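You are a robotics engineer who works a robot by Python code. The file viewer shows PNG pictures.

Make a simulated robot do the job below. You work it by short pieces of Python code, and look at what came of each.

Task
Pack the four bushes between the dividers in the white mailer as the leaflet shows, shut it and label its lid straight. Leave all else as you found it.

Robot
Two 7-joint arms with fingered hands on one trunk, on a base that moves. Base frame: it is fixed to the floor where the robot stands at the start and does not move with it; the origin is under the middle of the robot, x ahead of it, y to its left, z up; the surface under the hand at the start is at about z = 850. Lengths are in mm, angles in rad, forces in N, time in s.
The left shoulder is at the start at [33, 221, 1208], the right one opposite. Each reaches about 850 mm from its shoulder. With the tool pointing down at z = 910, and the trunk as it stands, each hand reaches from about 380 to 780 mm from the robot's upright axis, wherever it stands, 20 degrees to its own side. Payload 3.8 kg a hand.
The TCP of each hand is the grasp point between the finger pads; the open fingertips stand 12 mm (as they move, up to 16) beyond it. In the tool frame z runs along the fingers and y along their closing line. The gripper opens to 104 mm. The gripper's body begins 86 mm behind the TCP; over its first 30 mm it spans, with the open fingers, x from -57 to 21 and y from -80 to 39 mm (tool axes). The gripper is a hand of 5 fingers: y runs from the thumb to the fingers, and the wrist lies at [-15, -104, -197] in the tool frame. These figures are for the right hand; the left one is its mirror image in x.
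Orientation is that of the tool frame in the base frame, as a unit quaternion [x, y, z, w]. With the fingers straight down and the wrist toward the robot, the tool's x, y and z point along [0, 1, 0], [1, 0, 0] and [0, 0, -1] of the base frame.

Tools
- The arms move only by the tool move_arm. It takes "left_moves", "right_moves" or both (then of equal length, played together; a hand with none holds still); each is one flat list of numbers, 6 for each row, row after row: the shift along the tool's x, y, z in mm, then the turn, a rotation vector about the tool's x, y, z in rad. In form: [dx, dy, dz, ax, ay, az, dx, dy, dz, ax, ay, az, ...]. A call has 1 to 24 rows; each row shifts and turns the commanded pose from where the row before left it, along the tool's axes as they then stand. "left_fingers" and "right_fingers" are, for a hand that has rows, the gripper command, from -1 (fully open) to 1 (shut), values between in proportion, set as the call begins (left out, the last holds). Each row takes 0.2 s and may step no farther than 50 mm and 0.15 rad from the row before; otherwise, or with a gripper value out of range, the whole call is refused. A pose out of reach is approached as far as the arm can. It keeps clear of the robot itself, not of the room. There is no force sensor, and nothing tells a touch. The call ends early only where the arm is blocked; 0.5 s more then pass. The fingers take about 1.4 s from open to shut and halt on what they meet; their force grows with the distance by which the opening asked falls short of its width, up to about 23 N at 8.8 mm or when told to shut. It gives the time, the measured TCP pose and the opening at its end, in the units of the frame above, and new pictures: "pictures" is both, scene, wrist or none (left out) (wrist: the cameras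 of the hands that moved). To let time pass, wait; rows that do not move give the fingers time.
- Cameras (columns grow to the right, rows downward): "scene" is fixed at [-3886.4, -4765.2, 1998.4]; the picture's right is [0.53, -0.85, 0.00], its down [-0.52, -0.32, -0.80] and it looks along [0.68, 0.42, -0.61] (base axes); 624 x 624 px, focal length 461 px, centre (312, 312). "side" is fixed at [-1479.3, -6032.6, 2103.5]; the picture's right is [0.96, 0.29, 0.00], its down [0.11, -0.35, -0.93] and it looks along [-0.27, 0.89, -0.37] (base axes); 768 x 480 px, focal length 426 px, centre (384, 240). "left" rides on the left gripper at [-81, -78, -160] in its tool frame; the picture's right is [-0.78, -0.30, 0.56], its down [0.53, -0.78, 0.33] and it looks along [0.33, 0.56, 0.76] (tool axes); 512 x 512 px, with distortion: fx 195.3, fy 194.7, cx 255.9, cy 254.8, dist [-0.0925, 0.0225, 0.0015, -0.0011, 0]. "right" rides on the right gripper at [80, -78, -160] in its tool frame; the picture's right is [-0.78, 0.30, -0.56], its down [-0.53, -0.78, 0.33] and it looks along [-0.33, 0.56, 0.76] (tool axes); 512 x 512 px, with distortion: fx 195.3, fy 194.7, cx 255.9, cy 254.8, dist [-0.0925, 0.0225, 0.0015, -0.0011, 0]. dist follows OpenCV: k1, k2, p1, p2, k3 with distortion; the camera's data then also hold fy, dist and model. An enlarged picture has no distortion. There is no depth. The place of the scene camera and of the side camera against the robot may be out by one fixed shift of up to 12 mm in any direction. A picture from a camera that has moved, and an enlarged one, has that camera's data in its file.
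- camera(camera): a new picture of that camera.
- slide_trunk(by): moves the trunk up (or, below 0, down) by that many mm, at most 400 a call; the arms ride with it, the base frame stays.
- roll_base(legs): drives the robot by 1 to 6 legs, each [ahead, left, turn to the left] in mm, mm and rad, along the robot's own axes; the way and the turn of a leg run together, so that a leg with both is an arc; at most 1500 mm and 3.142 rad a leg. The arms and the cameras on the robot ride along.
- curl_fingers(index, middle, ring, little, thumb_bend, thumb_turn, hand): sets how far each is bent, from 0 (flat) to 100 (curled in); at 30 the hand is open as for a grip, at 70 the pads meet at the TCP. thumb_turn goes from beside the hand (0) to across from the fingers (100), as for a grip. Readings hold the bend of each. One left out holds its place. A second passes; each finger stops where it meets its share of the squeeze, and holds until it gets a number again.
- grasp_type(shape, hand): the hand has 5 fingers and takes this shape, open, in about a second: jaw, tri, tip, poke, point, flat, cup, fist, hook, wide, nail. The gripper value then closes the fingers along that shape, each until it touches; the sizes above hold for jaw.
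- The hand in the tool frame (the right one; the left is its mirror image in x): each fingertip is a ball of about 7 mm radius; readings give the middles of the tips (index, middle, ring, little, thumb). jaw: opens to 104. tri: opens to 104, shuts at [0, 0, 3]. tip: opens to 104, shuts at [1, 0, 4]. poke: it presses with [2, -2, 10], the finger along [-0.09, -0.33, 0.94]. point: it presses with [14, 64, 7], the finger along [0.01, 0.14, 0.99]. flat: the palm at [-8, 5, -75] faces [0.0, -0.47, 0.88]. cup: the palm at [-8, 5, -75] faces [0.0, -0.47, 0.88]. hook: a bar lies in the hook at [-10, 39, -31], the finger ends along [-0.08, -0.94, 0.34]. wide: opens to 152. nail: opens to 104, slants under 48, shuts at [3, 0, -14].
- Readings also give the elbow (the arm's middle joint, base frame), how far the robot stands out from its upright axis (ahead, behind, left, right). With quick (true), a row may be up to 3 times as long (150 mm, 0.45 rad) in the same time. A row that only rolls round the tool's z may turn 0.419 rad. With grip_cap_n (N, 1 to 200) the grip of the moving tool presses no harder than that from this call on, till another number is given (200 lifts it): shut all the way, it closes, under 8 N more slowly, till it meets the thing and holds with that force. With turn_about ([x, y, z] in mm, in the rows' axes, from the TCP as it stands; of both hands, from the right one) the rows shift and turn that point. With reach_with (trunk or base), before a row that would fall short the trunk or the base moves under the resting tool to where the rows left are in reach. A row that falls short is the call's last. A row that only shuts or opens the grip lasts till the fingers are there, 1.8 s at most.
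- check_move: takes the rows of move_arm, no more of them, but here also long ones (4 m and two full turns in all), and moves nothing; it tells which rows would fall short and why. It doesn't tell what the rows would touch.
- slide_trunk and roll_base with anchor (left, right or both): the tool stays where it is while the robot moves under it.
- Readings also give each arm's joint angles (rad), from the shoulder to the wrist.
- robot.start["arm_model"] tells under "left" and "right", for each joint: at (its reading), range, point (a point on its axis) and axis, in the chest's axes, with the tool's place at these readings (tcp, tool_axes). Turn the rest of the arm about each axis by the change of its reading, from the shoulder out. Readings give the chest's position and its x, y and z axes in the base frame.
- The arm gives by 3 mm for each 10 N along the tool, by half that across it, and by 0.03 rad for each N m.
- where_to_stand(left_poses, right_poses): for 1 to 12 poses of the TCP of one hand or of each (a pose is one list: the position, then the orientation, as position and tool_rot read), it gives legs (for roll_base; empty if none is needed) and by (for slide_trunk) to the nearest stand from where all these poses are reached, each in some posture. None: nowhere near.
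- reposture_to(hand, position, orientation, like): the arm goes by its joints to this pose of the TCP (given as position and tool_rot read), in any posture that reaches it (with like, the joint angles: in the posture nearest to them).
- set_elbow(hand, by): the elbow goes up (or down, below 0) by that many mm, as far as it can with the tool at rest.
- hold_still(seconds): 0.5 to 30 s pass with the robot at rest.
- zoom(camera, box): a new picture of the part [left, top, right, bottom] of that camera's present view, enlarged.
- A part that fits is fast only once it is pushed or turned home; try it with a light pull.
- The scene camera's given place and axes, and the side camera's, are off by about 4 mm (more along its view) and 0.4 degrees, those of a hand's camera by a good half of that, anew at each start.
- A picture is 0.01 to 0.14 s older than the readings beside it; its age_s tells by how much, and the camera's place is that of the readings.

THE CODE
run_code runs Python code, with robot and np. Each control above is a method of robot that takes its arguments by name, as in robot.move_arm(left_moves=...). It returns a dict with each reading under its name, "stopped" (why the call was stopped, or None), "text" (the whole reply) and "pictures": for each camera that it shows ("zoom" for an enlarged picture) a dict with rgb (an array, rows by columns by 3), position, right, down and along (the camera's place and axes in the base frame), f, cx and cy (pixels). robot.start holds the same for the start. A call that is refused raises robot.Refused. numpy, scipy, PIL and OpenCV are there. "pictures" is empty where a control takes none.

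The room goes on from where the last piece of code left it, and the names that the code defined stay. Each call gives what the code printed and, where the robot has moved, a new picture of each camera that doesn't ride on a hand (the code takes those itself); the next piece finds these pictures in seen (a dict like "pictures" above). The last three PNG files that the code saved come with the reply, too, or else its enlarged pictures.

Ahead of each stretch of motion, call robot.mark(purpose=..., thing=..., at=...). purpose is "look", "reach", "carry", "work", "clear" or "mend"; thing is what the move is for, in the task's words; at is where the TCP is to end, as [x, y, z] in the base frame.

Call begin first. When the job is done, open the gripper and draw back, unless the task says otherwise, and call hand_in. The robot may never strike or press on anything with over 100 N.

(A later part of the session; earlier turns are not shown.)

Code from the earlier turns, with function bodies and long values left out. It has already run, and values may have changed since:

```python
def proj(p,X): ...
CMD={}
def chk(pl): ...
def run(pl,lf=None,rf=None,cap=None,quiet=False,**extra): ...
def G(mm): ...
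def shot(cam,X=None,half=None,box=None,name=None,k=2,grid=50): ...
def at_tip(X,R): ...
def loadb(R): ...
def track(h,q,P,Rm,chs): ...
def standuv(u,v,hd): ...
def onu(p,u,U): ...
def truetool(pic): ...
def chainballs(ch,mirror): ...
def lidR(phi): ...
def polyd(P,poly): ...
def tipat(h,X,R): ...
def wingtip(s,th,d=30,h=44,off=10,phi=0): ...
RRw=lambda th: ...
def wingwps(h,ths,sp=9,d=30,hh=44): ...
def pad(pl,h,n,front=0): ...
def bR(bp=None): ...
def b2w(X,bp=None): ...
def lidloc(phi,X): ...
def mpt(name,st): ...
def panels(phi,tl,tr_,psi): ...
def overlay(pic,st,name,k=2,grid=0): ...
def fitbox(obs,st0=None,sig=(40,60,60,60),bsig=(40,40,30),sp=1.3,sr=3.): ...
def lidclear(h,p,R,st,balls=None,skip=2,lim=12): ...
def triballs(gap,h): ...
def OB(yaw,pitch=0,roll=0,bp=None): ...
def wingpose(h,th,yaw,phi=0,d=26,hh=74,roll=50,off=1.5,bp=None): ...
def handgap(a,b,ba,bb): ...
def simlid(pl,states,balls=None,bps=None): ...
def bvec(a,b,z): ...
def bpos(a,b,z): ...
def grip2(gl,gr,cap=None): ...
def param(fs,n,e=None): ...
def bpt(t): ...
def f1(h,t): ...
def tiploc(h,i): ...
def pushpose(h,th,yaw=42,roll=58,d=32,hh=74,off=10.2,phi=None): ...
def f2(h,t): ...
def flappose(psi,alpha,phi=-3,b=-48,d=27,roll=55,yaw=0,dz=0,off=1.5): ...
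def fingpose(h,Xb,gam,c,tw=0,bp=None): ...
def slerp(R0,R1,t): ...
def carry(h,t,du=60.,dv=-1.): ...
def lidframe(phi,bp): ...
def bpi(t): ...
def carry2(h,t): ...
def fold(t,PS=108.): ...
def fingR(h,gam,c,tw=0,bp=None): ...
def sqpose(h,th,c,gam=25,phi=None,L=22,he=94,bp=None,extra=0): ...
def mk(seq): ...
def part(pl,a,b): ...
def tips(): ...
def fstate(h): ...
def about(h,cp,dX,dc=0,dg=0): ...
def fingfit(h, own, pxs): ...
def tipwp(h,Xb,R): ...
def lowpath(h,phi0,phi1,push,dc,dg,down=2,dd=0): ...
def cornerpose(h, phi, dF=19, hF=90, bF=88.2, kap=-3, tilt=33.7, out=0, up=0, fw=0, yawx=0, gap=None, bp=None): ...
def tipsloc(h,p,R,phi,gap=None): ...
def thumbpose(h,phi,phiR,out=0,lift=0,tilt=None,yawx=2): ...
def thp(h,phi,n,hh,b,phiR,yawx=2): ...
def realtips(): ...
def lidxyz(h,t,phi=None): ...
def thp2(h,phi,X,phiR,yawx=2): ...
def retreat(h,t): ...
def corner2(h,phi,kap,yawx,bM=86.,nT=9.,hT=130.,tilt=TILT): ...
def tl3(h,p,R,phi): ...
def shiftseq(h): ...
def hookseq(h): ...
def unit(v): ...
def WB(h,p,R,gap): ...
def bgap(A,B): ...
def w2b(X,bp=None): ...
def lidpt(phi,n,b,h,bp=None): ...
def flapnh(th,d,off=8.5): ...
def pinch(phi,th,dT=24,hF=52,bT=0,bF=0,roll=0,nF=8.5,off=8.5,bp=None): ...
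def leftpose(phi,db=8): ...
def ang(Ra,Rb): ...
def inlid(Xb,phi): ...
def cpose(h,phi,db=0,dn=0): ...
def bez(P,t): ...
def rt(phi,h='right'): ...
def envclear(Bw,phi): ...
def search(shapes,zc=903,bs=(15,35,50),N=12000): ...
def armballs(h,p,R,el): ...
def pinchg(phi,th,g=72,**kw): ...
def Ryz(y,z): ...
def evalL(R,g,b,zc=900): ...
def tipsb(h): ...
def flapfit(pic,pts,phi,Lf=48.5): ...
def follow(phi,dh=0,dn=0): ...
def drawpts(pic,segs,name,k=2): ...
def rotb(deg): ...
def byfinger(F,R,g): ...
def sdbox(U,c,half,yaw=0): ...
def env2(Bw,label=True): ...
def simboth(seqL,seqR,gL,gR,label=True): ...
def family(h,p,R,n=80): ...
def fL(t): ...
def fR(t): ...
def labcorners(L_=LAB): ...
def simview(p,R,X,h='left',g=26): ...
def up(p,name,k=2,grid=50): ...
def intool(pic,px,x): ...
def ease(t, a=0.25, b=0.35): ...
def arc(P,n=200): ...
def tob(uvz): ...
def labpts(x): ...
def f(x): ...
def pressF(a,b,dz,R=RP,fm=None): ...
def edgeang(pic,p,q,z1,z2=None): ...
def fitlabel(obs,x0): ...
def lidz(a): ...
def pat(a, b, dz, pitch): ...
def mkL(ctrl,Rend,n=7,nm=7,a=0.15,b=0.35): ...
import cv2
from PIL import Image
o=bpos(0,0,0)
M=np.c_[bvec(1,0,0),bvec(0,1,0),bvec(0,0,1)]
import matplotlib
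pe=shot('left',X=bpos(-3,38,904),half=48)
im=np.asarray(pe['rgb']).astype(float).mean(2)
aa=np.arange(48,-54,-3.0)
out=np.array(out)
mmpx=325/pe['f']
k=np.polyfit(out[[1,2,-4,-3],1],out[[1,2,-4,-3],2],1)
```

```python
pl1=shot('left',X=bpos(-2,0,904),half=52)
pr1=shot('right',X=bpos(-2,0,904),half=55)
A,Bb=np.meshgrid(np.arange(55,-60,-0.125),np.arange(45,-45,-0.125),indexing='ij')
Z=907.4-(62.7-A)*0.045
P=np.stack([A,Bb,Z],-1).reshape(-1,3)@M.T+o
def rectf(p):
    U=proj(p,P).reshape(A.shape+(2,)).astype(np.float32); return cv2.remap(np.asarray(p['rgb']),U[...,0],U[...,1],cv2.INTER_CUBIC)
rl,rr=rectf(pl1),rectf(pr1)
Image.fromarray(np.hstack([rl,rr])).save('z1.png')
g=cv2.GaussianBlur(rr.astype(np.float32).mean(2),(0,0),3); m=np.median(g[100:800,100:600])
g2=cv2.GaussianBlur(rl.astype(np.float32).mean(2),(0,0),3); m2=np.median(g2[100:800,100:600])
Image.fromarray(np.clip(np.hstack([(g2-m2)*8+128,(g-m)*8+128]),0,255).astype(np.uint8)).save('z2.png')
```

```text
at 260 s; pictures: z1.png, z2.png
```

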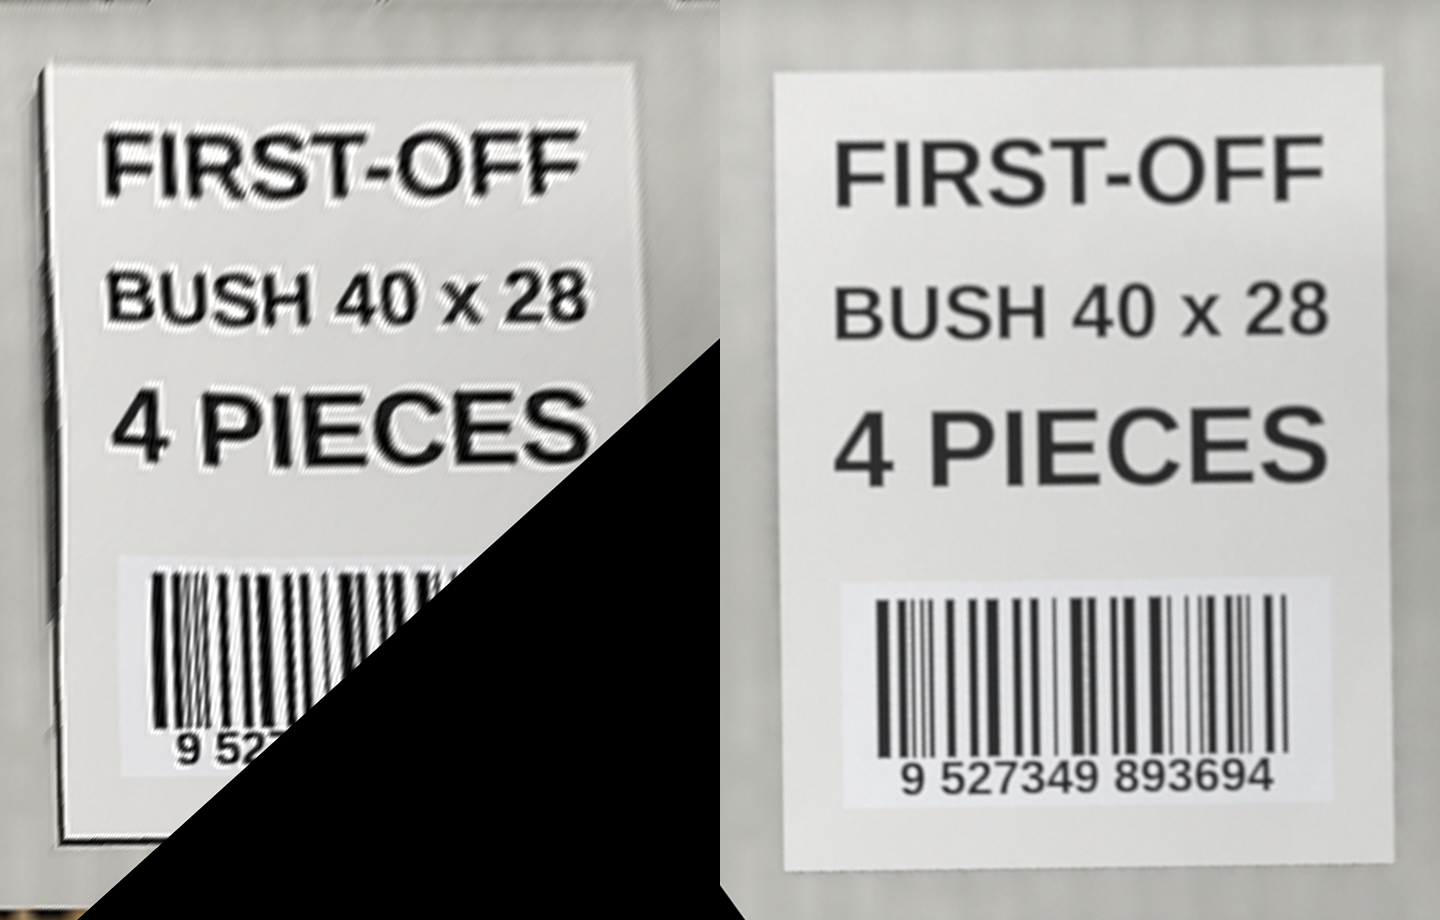

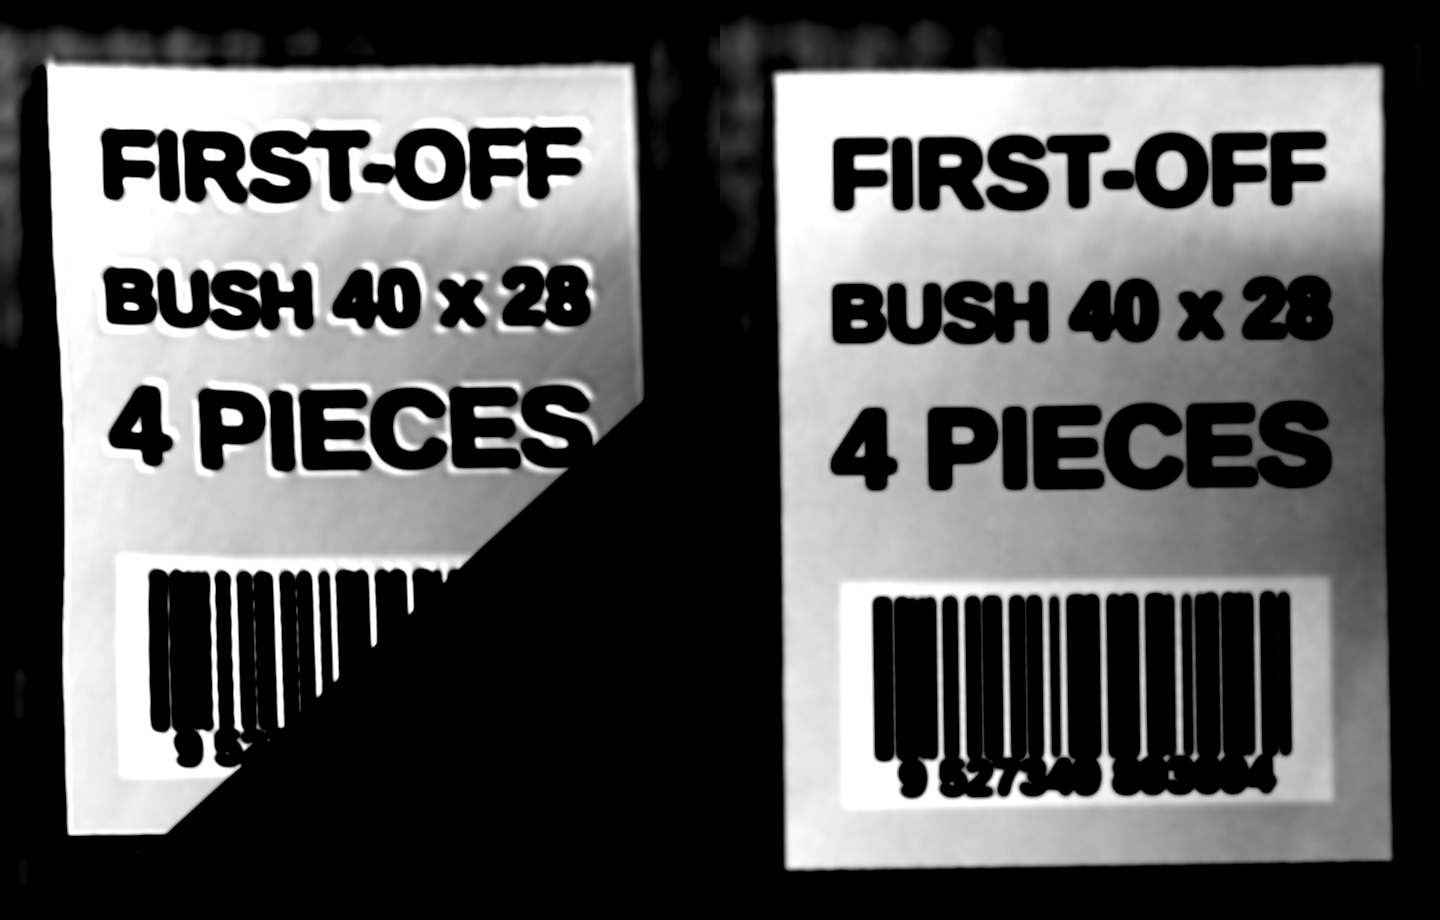

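```python
pR0,RR0=CMD['right']
pA,RA=pat(-3,-27,7,2)
cv,L=arc([pR0,pA+np.array([0,0,60.]),pA]); n=7
seq=[(cv(ease(i/n,0.25,0.4)),slerp(RR0,RA,ease(i/n,0.25,0.4))) for i in range(1,n+1)]
pl=mk({'right':seq}); chk(pl)
robot.mark(purpose='reach',thing='label on the lid',at=[float(x) for x in pA])
r=run(pl,rf=G(8)); print(tipsb('right'))
if not r['stopped']:
    seq=[pat(-3,-27,-2,1),pat(-3,-27,-4.5,2),pat(-3,-27,-4.5,4),
         pat(-3,-24,7,3.5),pat(-3,-2,12,3),pat(-3,20,8,2),pat(-3,22,-2,1),pat(-3,22,-4.5,2),pat(-3,22,-4.5,4)]
    pl=mk({'right':seq})
    robot.mark(purpose='work',thing='label on the lid',at=[float(x) for x in seq[-1][0]])
    r=run(pl); print(tipsb('right'))
pe=shot('left',X=bpos(-3,38,904),half=48,name='z1.png',k=2,grid=0)
pr=shot('right',box=[100,190,370,460],name='z2.png',k=2,grid=0)
```

```text
every row is in reach
right fingertips at the last pose, as now bent (base frame): [[328.0, -547.0, 922.0], [324.0, -563.0, 921.0], [255.0, -562.0, 978.0], [251.0, -572.0, 985.0], [212.0, -524.0, 920.0]]
right rows 7 err uvz [0.8 2.9 3.2] rot err deg [-0.02 -0.29  0.18]
t 263.9 stopped None base [-203.5, -369.1, -0.25] chest [-208.8, -369.2, 1210.9]
  right xyz [ 270.9 -537.3  925.5] uvz [ 400.7 -448.9  925.5] gap 13.0 elbow uv [ 151. -758. 1052.] q [ 0.98  0.54 -1.11  1.94  0.42 -1.55  1.14]
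[[  8.5 -14.6 922.4]
 [  9.5 -33.5 921.8]
 [-11.3 -49.3 979.4]
 [-12.6 -61.1 987.3]
 [-16.8 -24.5 921.7]]
right rows 9 err uvz [-1.  -0.2  4.8] rot err deg [-0.13  0.06  0.08]
t 266.1 stopped None base [-203.6, -369.1, -0.25] chest [-209.0, -370.9, 1210.6]
  right xyz [ 281.1 -492.5  915.6] uvz [ 399.  -403.   915.6] gap 8.2 elbow uv [ 165. -716. 1046.] q [ 0.99  0.4  -1.18  1.85  0.32 -1.57  1.2 ]
[[  6.6  31.3 912.8]
 [  7.6  12.4 912.2]
 [-14.9  -3.3 969.3]
 [-16.4 -14.  977.9]
 [-14.9  21.6 911.6]]
at 267 s; pictures: scene, side, z1.png, z2.png
```

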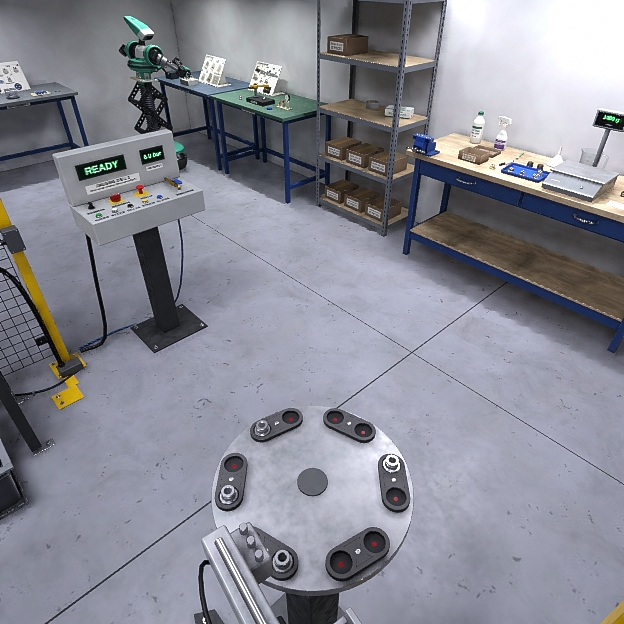

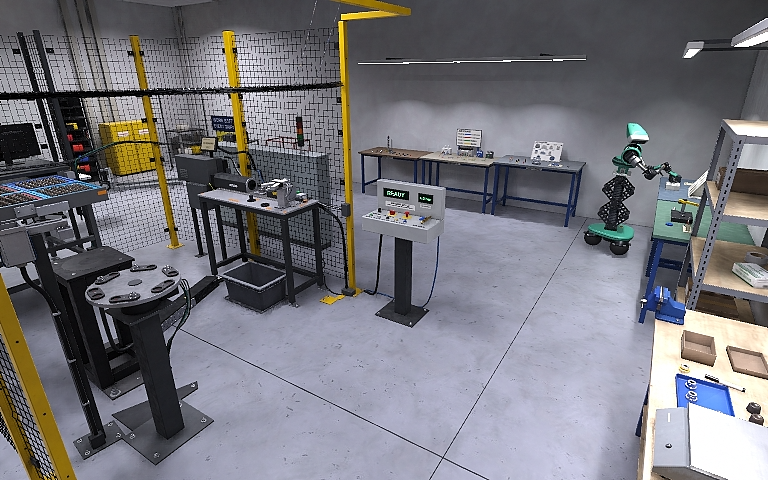

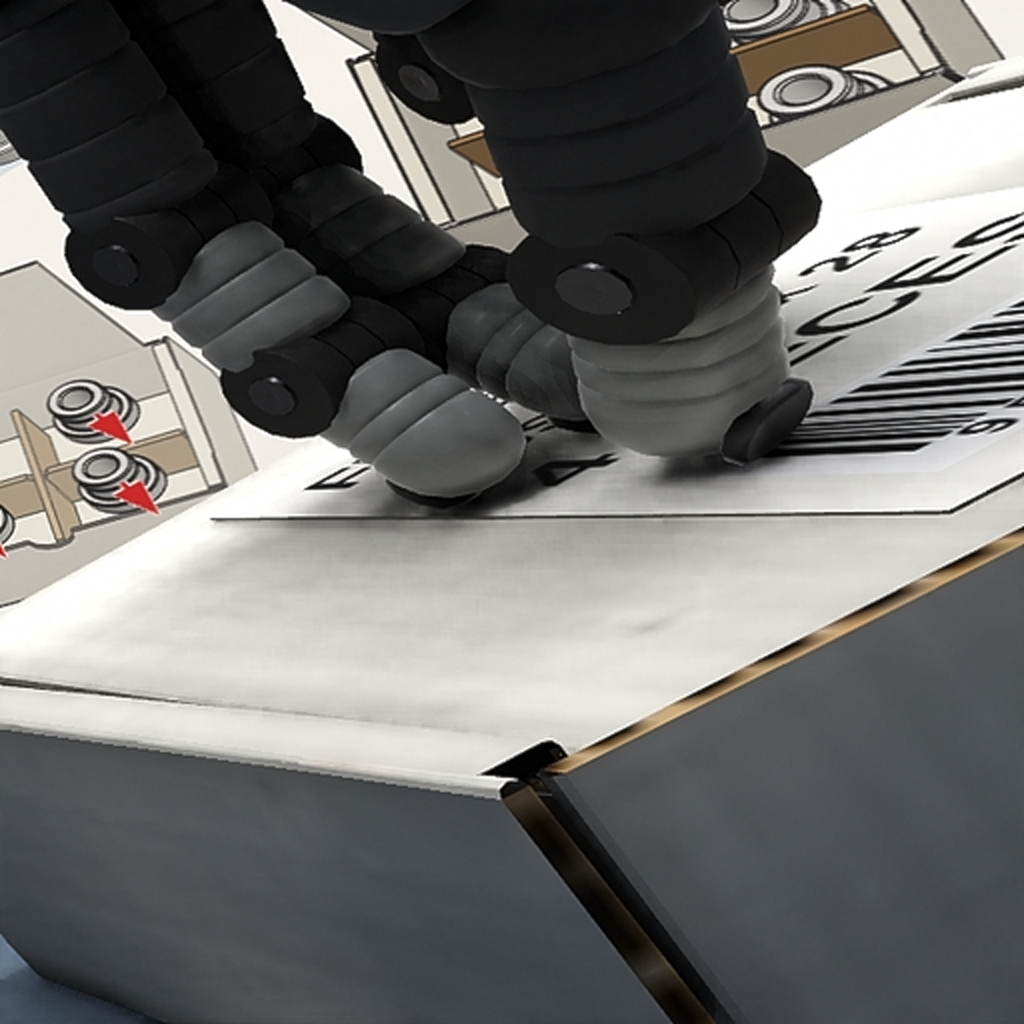

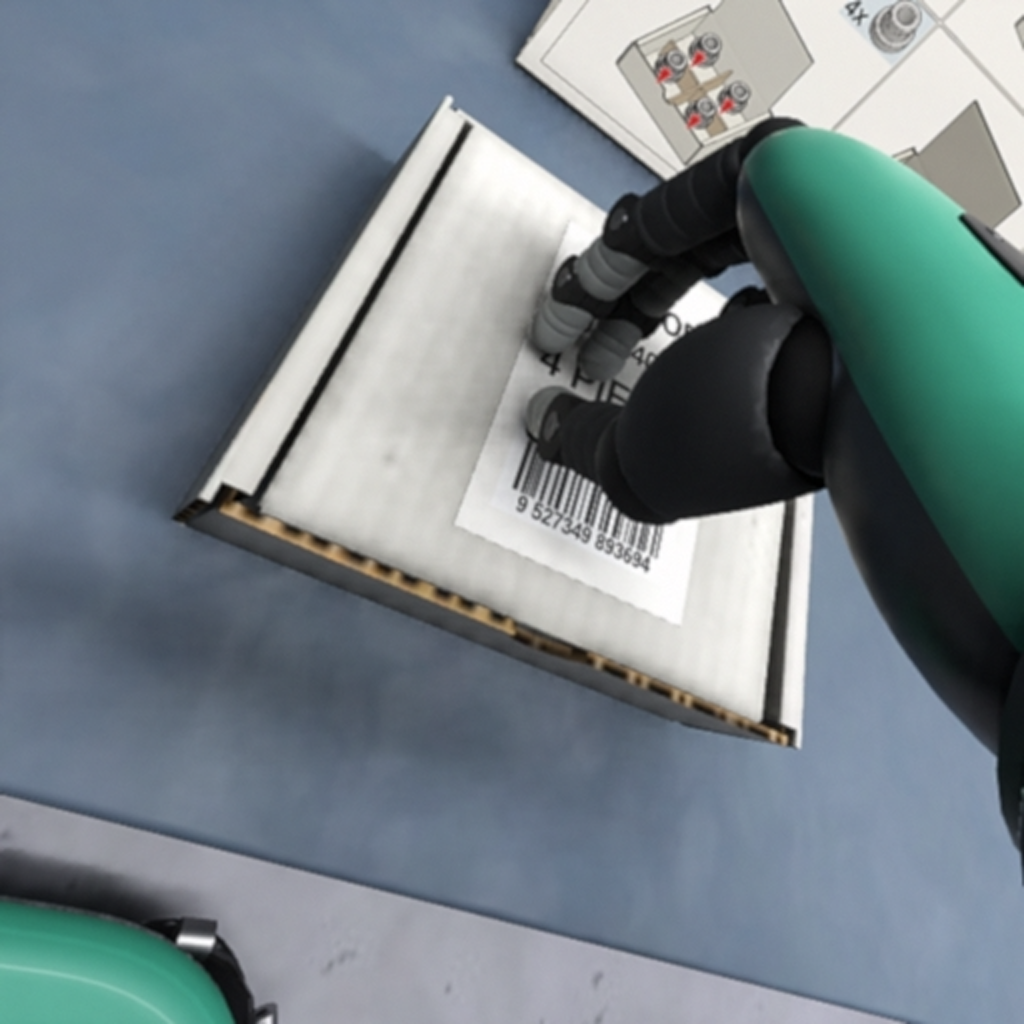

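```python
pl2=shot('left',X=bpos(-2,-10,904),half=40,name='z2.png',k=2,grid=0)
rl2=rectf(pl2)
Image.fromarray(np.hstack([rl,rl2])).save('z1.png')
```

```text
at 269 s; pictures: z2.png, z1.png
```

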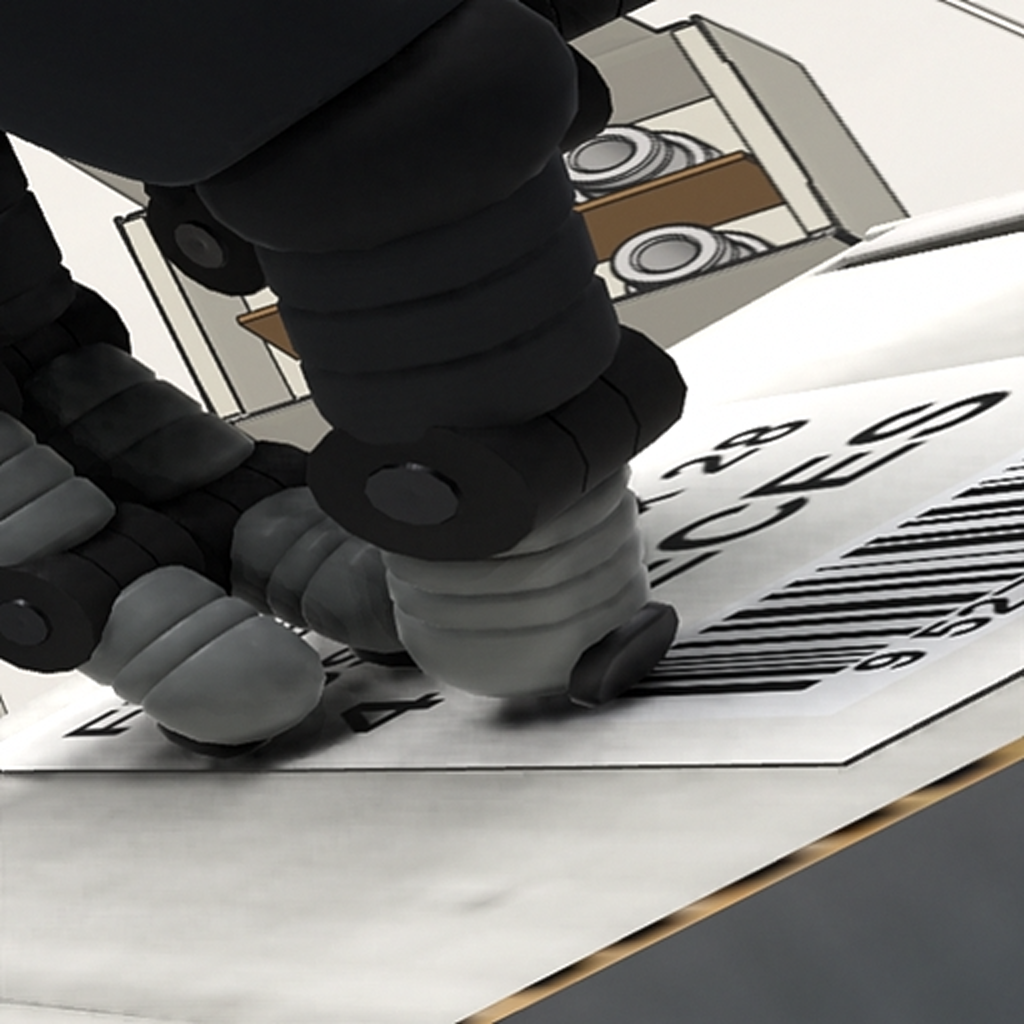

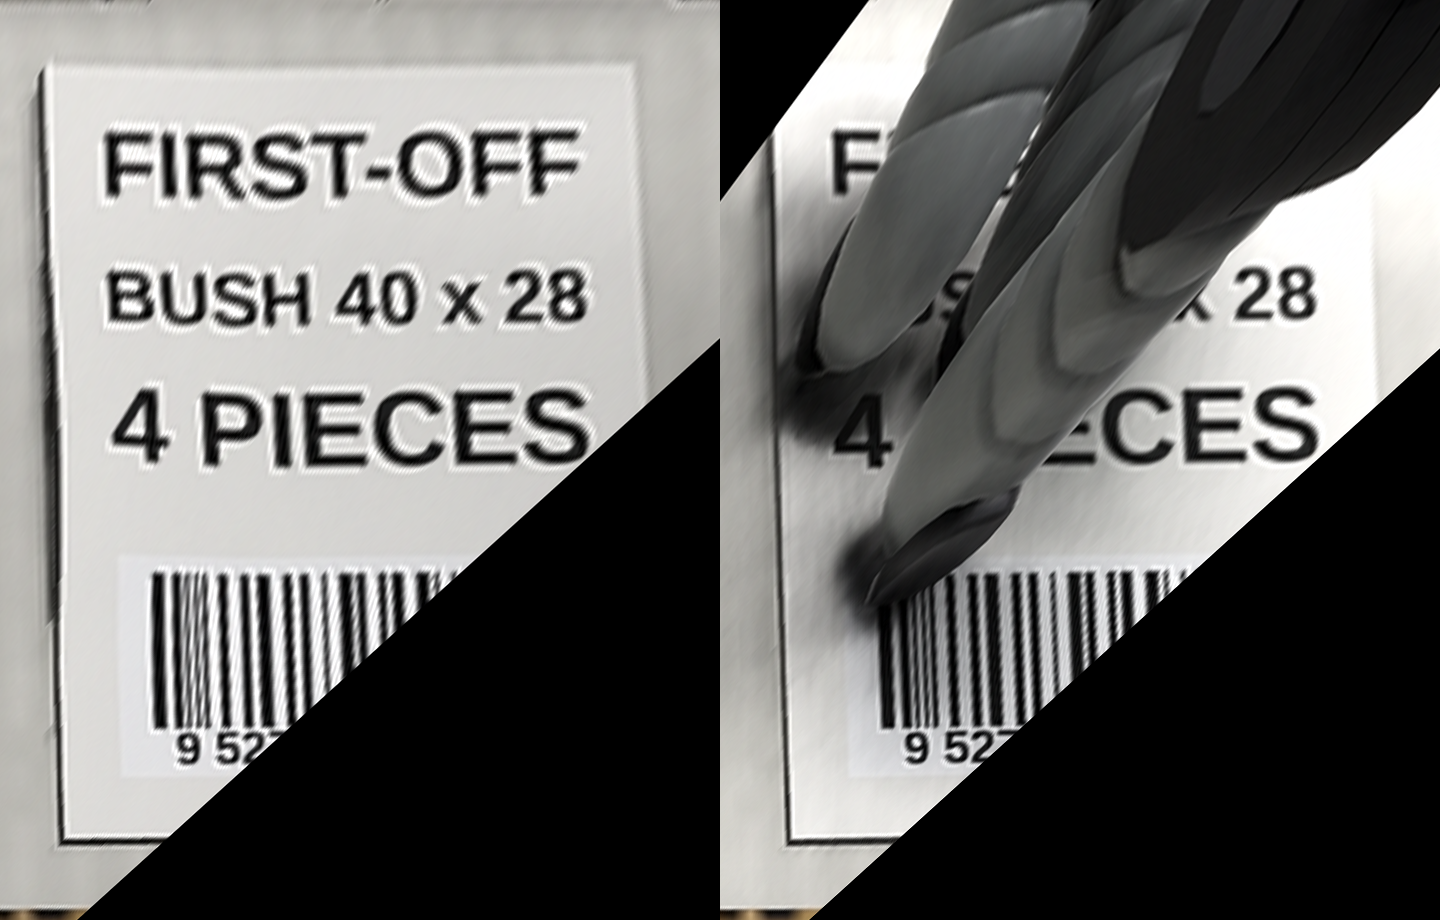

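```python
pl3=shot('left',box=[462,205,512,255],name='z2.png',k=2,grid=0)
rl3=rectf(pl3)
def trace(rimg,x0,x1,ys):
    g=cv2.GaussianBlur(rimg.astype(np.float32).mean(2),(0,0),2.0); res=[]
    for y in ys:
        row=g[y-6:y+7,x0:x1].mean(0); d=-np.gradient(row); 
        if row.min()<60: res.append((y,np.nan,0)); continue
        i=d.argmax(); res.append((y,x0+i,round(float(d.max()),2)))
    return res
ys=range(80,400,20)
for a_,b_,c_ in zip(trace(rl,615,675,ys),trace(rl2,615,675,ys),trace(rl3,615,675,ys)): print(a_,b_,c_)
def st(im): 
    g=cv2.GaussianBlur(im.astype(np.float32).mean(2),(0,0),1.5); m=np.median(g[250:350,600:700]); return np.clip((g-m)*7+128,0,255).astype(np.uint8)[:520,400:]
Image.fromarray(np.hstack([st(rl),st(rl2),st(rl3)])).save('z1.png')
```

```text
(80, np.int64(634), 4.78) (80, nan, 0) (80, nan, 0)
(100, np.int64(635), 4.51) (100, nan, 0) (100, nan, 0)
(120, np.int64(635), 4.57) (120, nan, 0) (120, nan, 0)
(140, np.int64(636), 4.85) (140, nan, 0) (140, nan, 0)
(160, np.int64(637), 4.64) (160, nan, 0) (160, nan, 0)
(180, np.int64(638), 5.33) (180, np.int64(651), 0.23) (180, nan, 0)
(200, np.int64(639), 5.4) (200, np.int64(652), 1.11) (200, np.int64(648), 5.74)
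(220, np.int64(639), 5.25) (220, np.int64(652), 1.65) (220, np.int64(649), 5.69)
(240, np.int64(640), 5.56) (240, np.int64(652), 2.45) (240, np.int64(650), 5.74)
(260, np.int64(641), 5.51) (260, np.int64(652), 3.8) (260, np.int64(651), 6.12)
(280, np.int64(642), 6.53) (280, np.int64(653), 4.87) (280, np.int64(651), 6.93)
(300, np.int64(643), 5.89) (300, np.int64(653), 5.23) (300, np.int64(652), 6.88)
(320, np.int64(643), 6.13) (320, np.int64(654), 5.23) (320, np.int64(653), 6.52)
(340, np.int64(644), 5.89) (340, np.int64(654), 5.2) (340, np.int64(654), 6.58)
(360, np.int64(645), 6.3) (360, np.int64(655), 5.56) (360, np.int64(655), 6.84)
(380, np.int64(673), 11.43) (380, np.int64(656), 5.51) (380, np.int64(655), 6.94)
at 272 s; pictures: z2.png, z1.png
```

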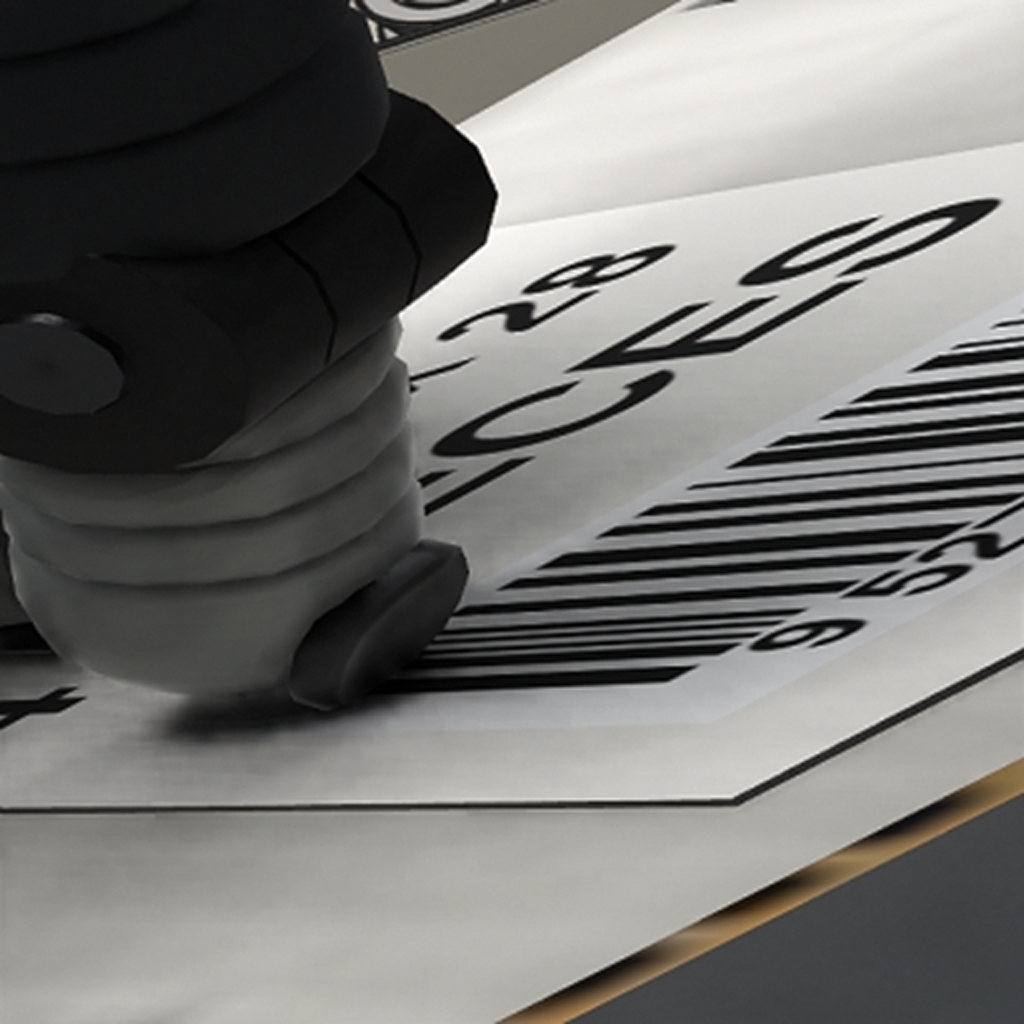

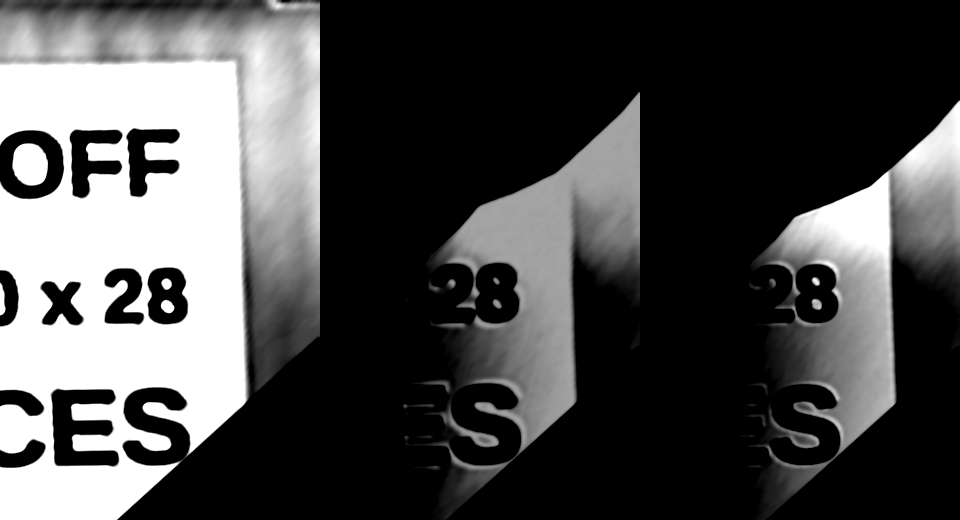

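```python
pR0,RR0=CMD['right']
cv,L=arc([pR0,pR0+np.array([0,0,65.]),bpos(-20,-60,1040)]); n=7
seq=[(cv(ease(i/n,0.2,0.35)),slerp(RR0,OB(0,8,0),ease(i/n,0.2,0.35))) for i in range(1,n+1)]
pl=mk({'right':seq}); chk(pl)
robot.mark(purpose='clear',thing='labelled mailer',at=[float(x) for x in seq[-1][0]])
r=run(pl,rf=-1)
pe=shot('left',X=bpos(-3,20,904),half=56,name='z1.png',k=2,grid=0)
pr=shot('right',X=bpos(-5,0,900),half=105,name='z2.png',k=2,grid=0)
A2,B2=np.meshgrid(np.arange(80,-80,-0.2),np.arange(100,-100,-0.2),indexing='ij')
P2=np.stack([A2,B2,907.4-(62.7-A2)*0.045],-1).reshape(-1,3)@M.T+o
U=proj(pr,P2).reshape(A2.shape+(2,)).astype(np.float32)
Image.fromarray(cv2.remap(np.asarray(pr['rgb']),U[...,0],U[...,1],cv2.INTER_CUBIC)).save('z3.png')
```

```text
every row is in reach
right fingertips at the last pose, as now bent (base frame): [[258.0, -562.0, 1038.0], [254.0, -579.0, 1038.0], [224.0, -588.0, 1094.0], [219.0, -598.0, 1101.0], [234.0, -564.0, 1036.0]]
right rows 7 err uvz [ 0.2 -0.9  0.2] rot err deg [0.07 0.16 0.07]
t 275.3 stopped None base [-203.5, -369.1, -0.25] chest [-209.7, -370.6, 1209.7]
  right xyz [ 244.3 -568.2 1040.2] uvz [ 383.  -485.6 1040.2] gap 96.3 elbow uv [ 155. -785. 1088.] q [ 1.09  0.64 -0.96  2.17  0.55 -1.73  1.1 ]
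at 276 s; pictures: scene, side, z1.png, z2.png, z3.png
```

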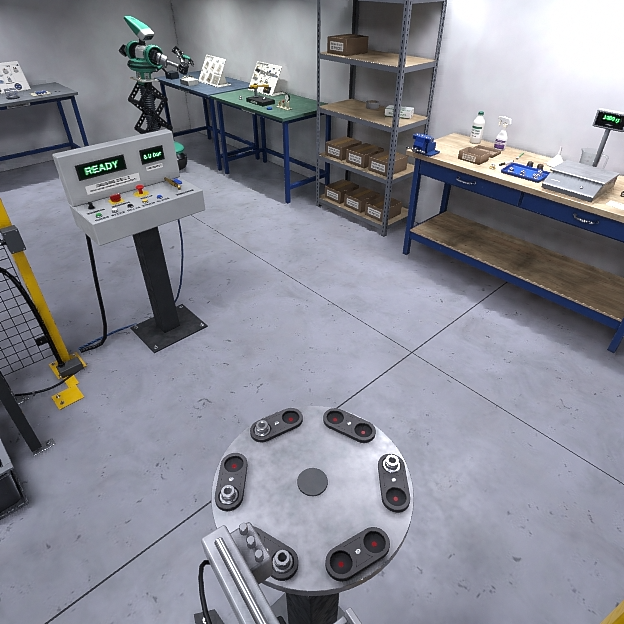

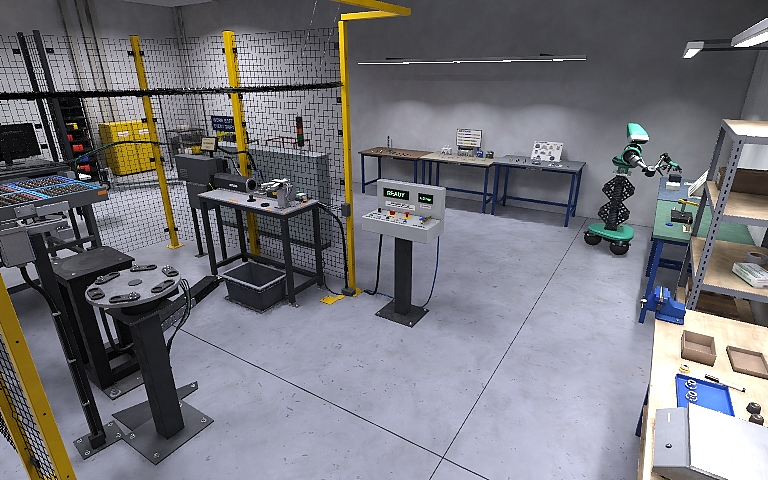

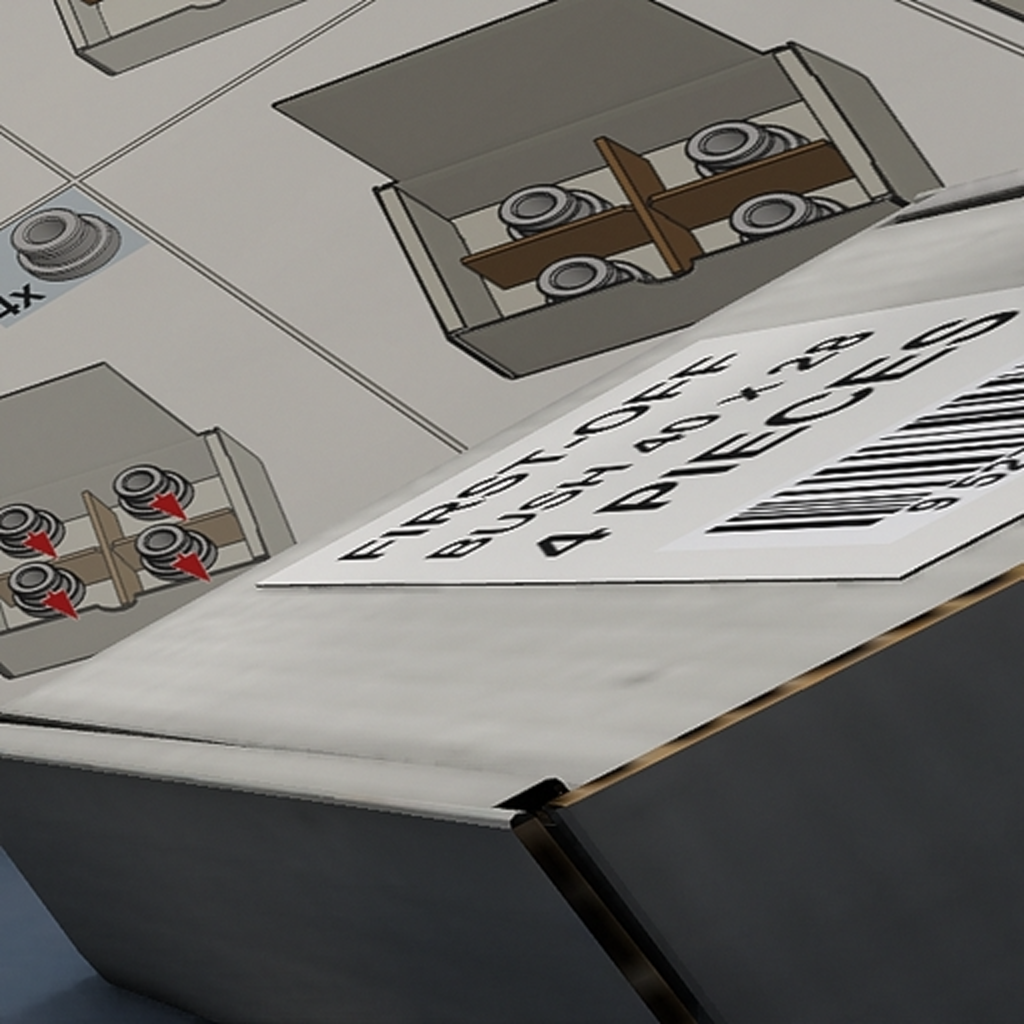

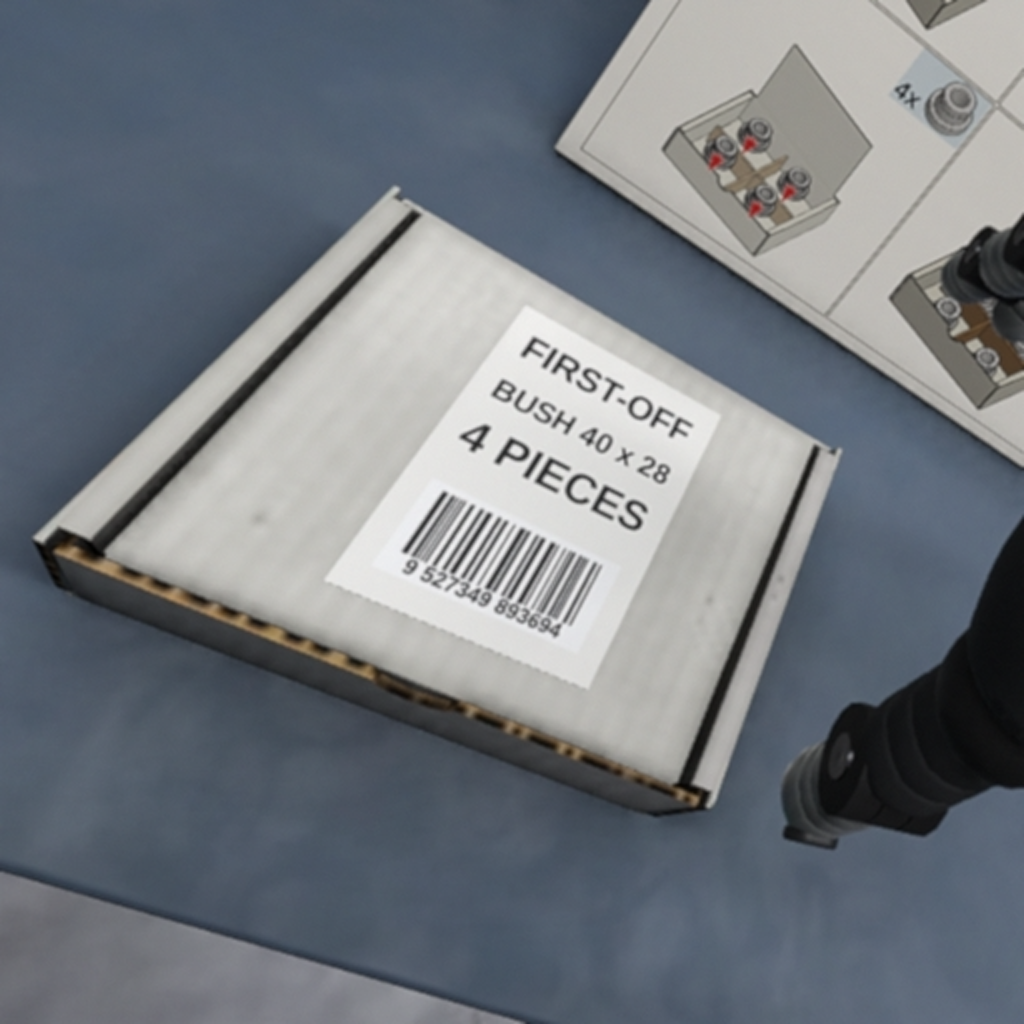

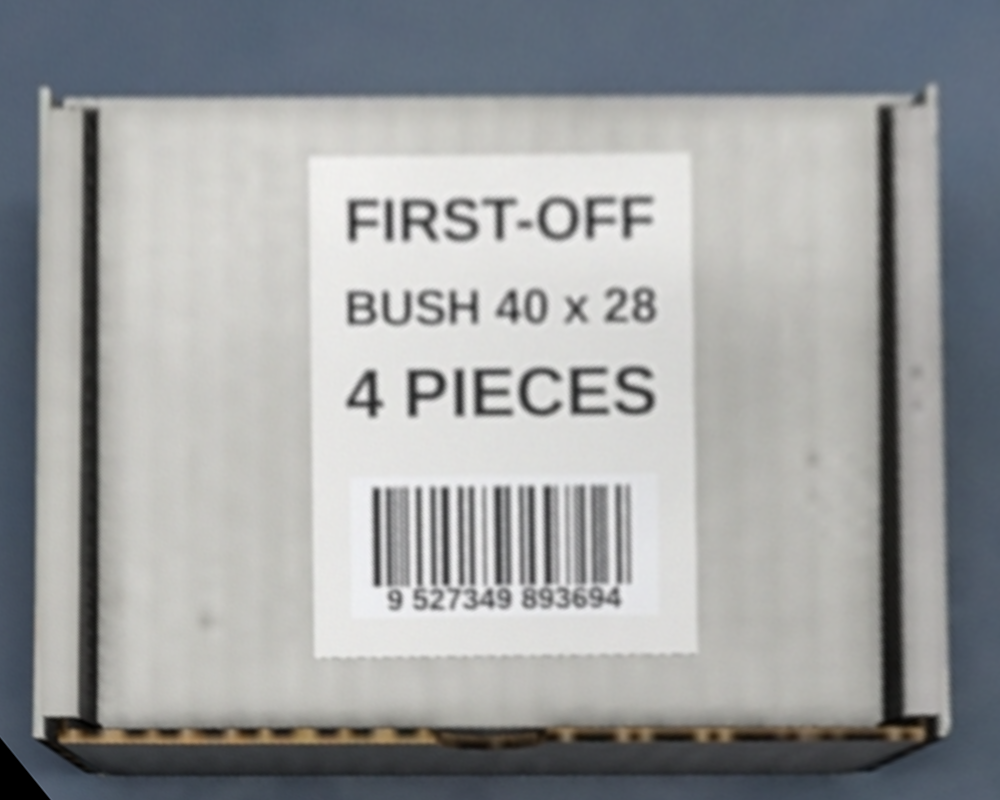

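Request:
hand_in()

```text
Handed in.
```

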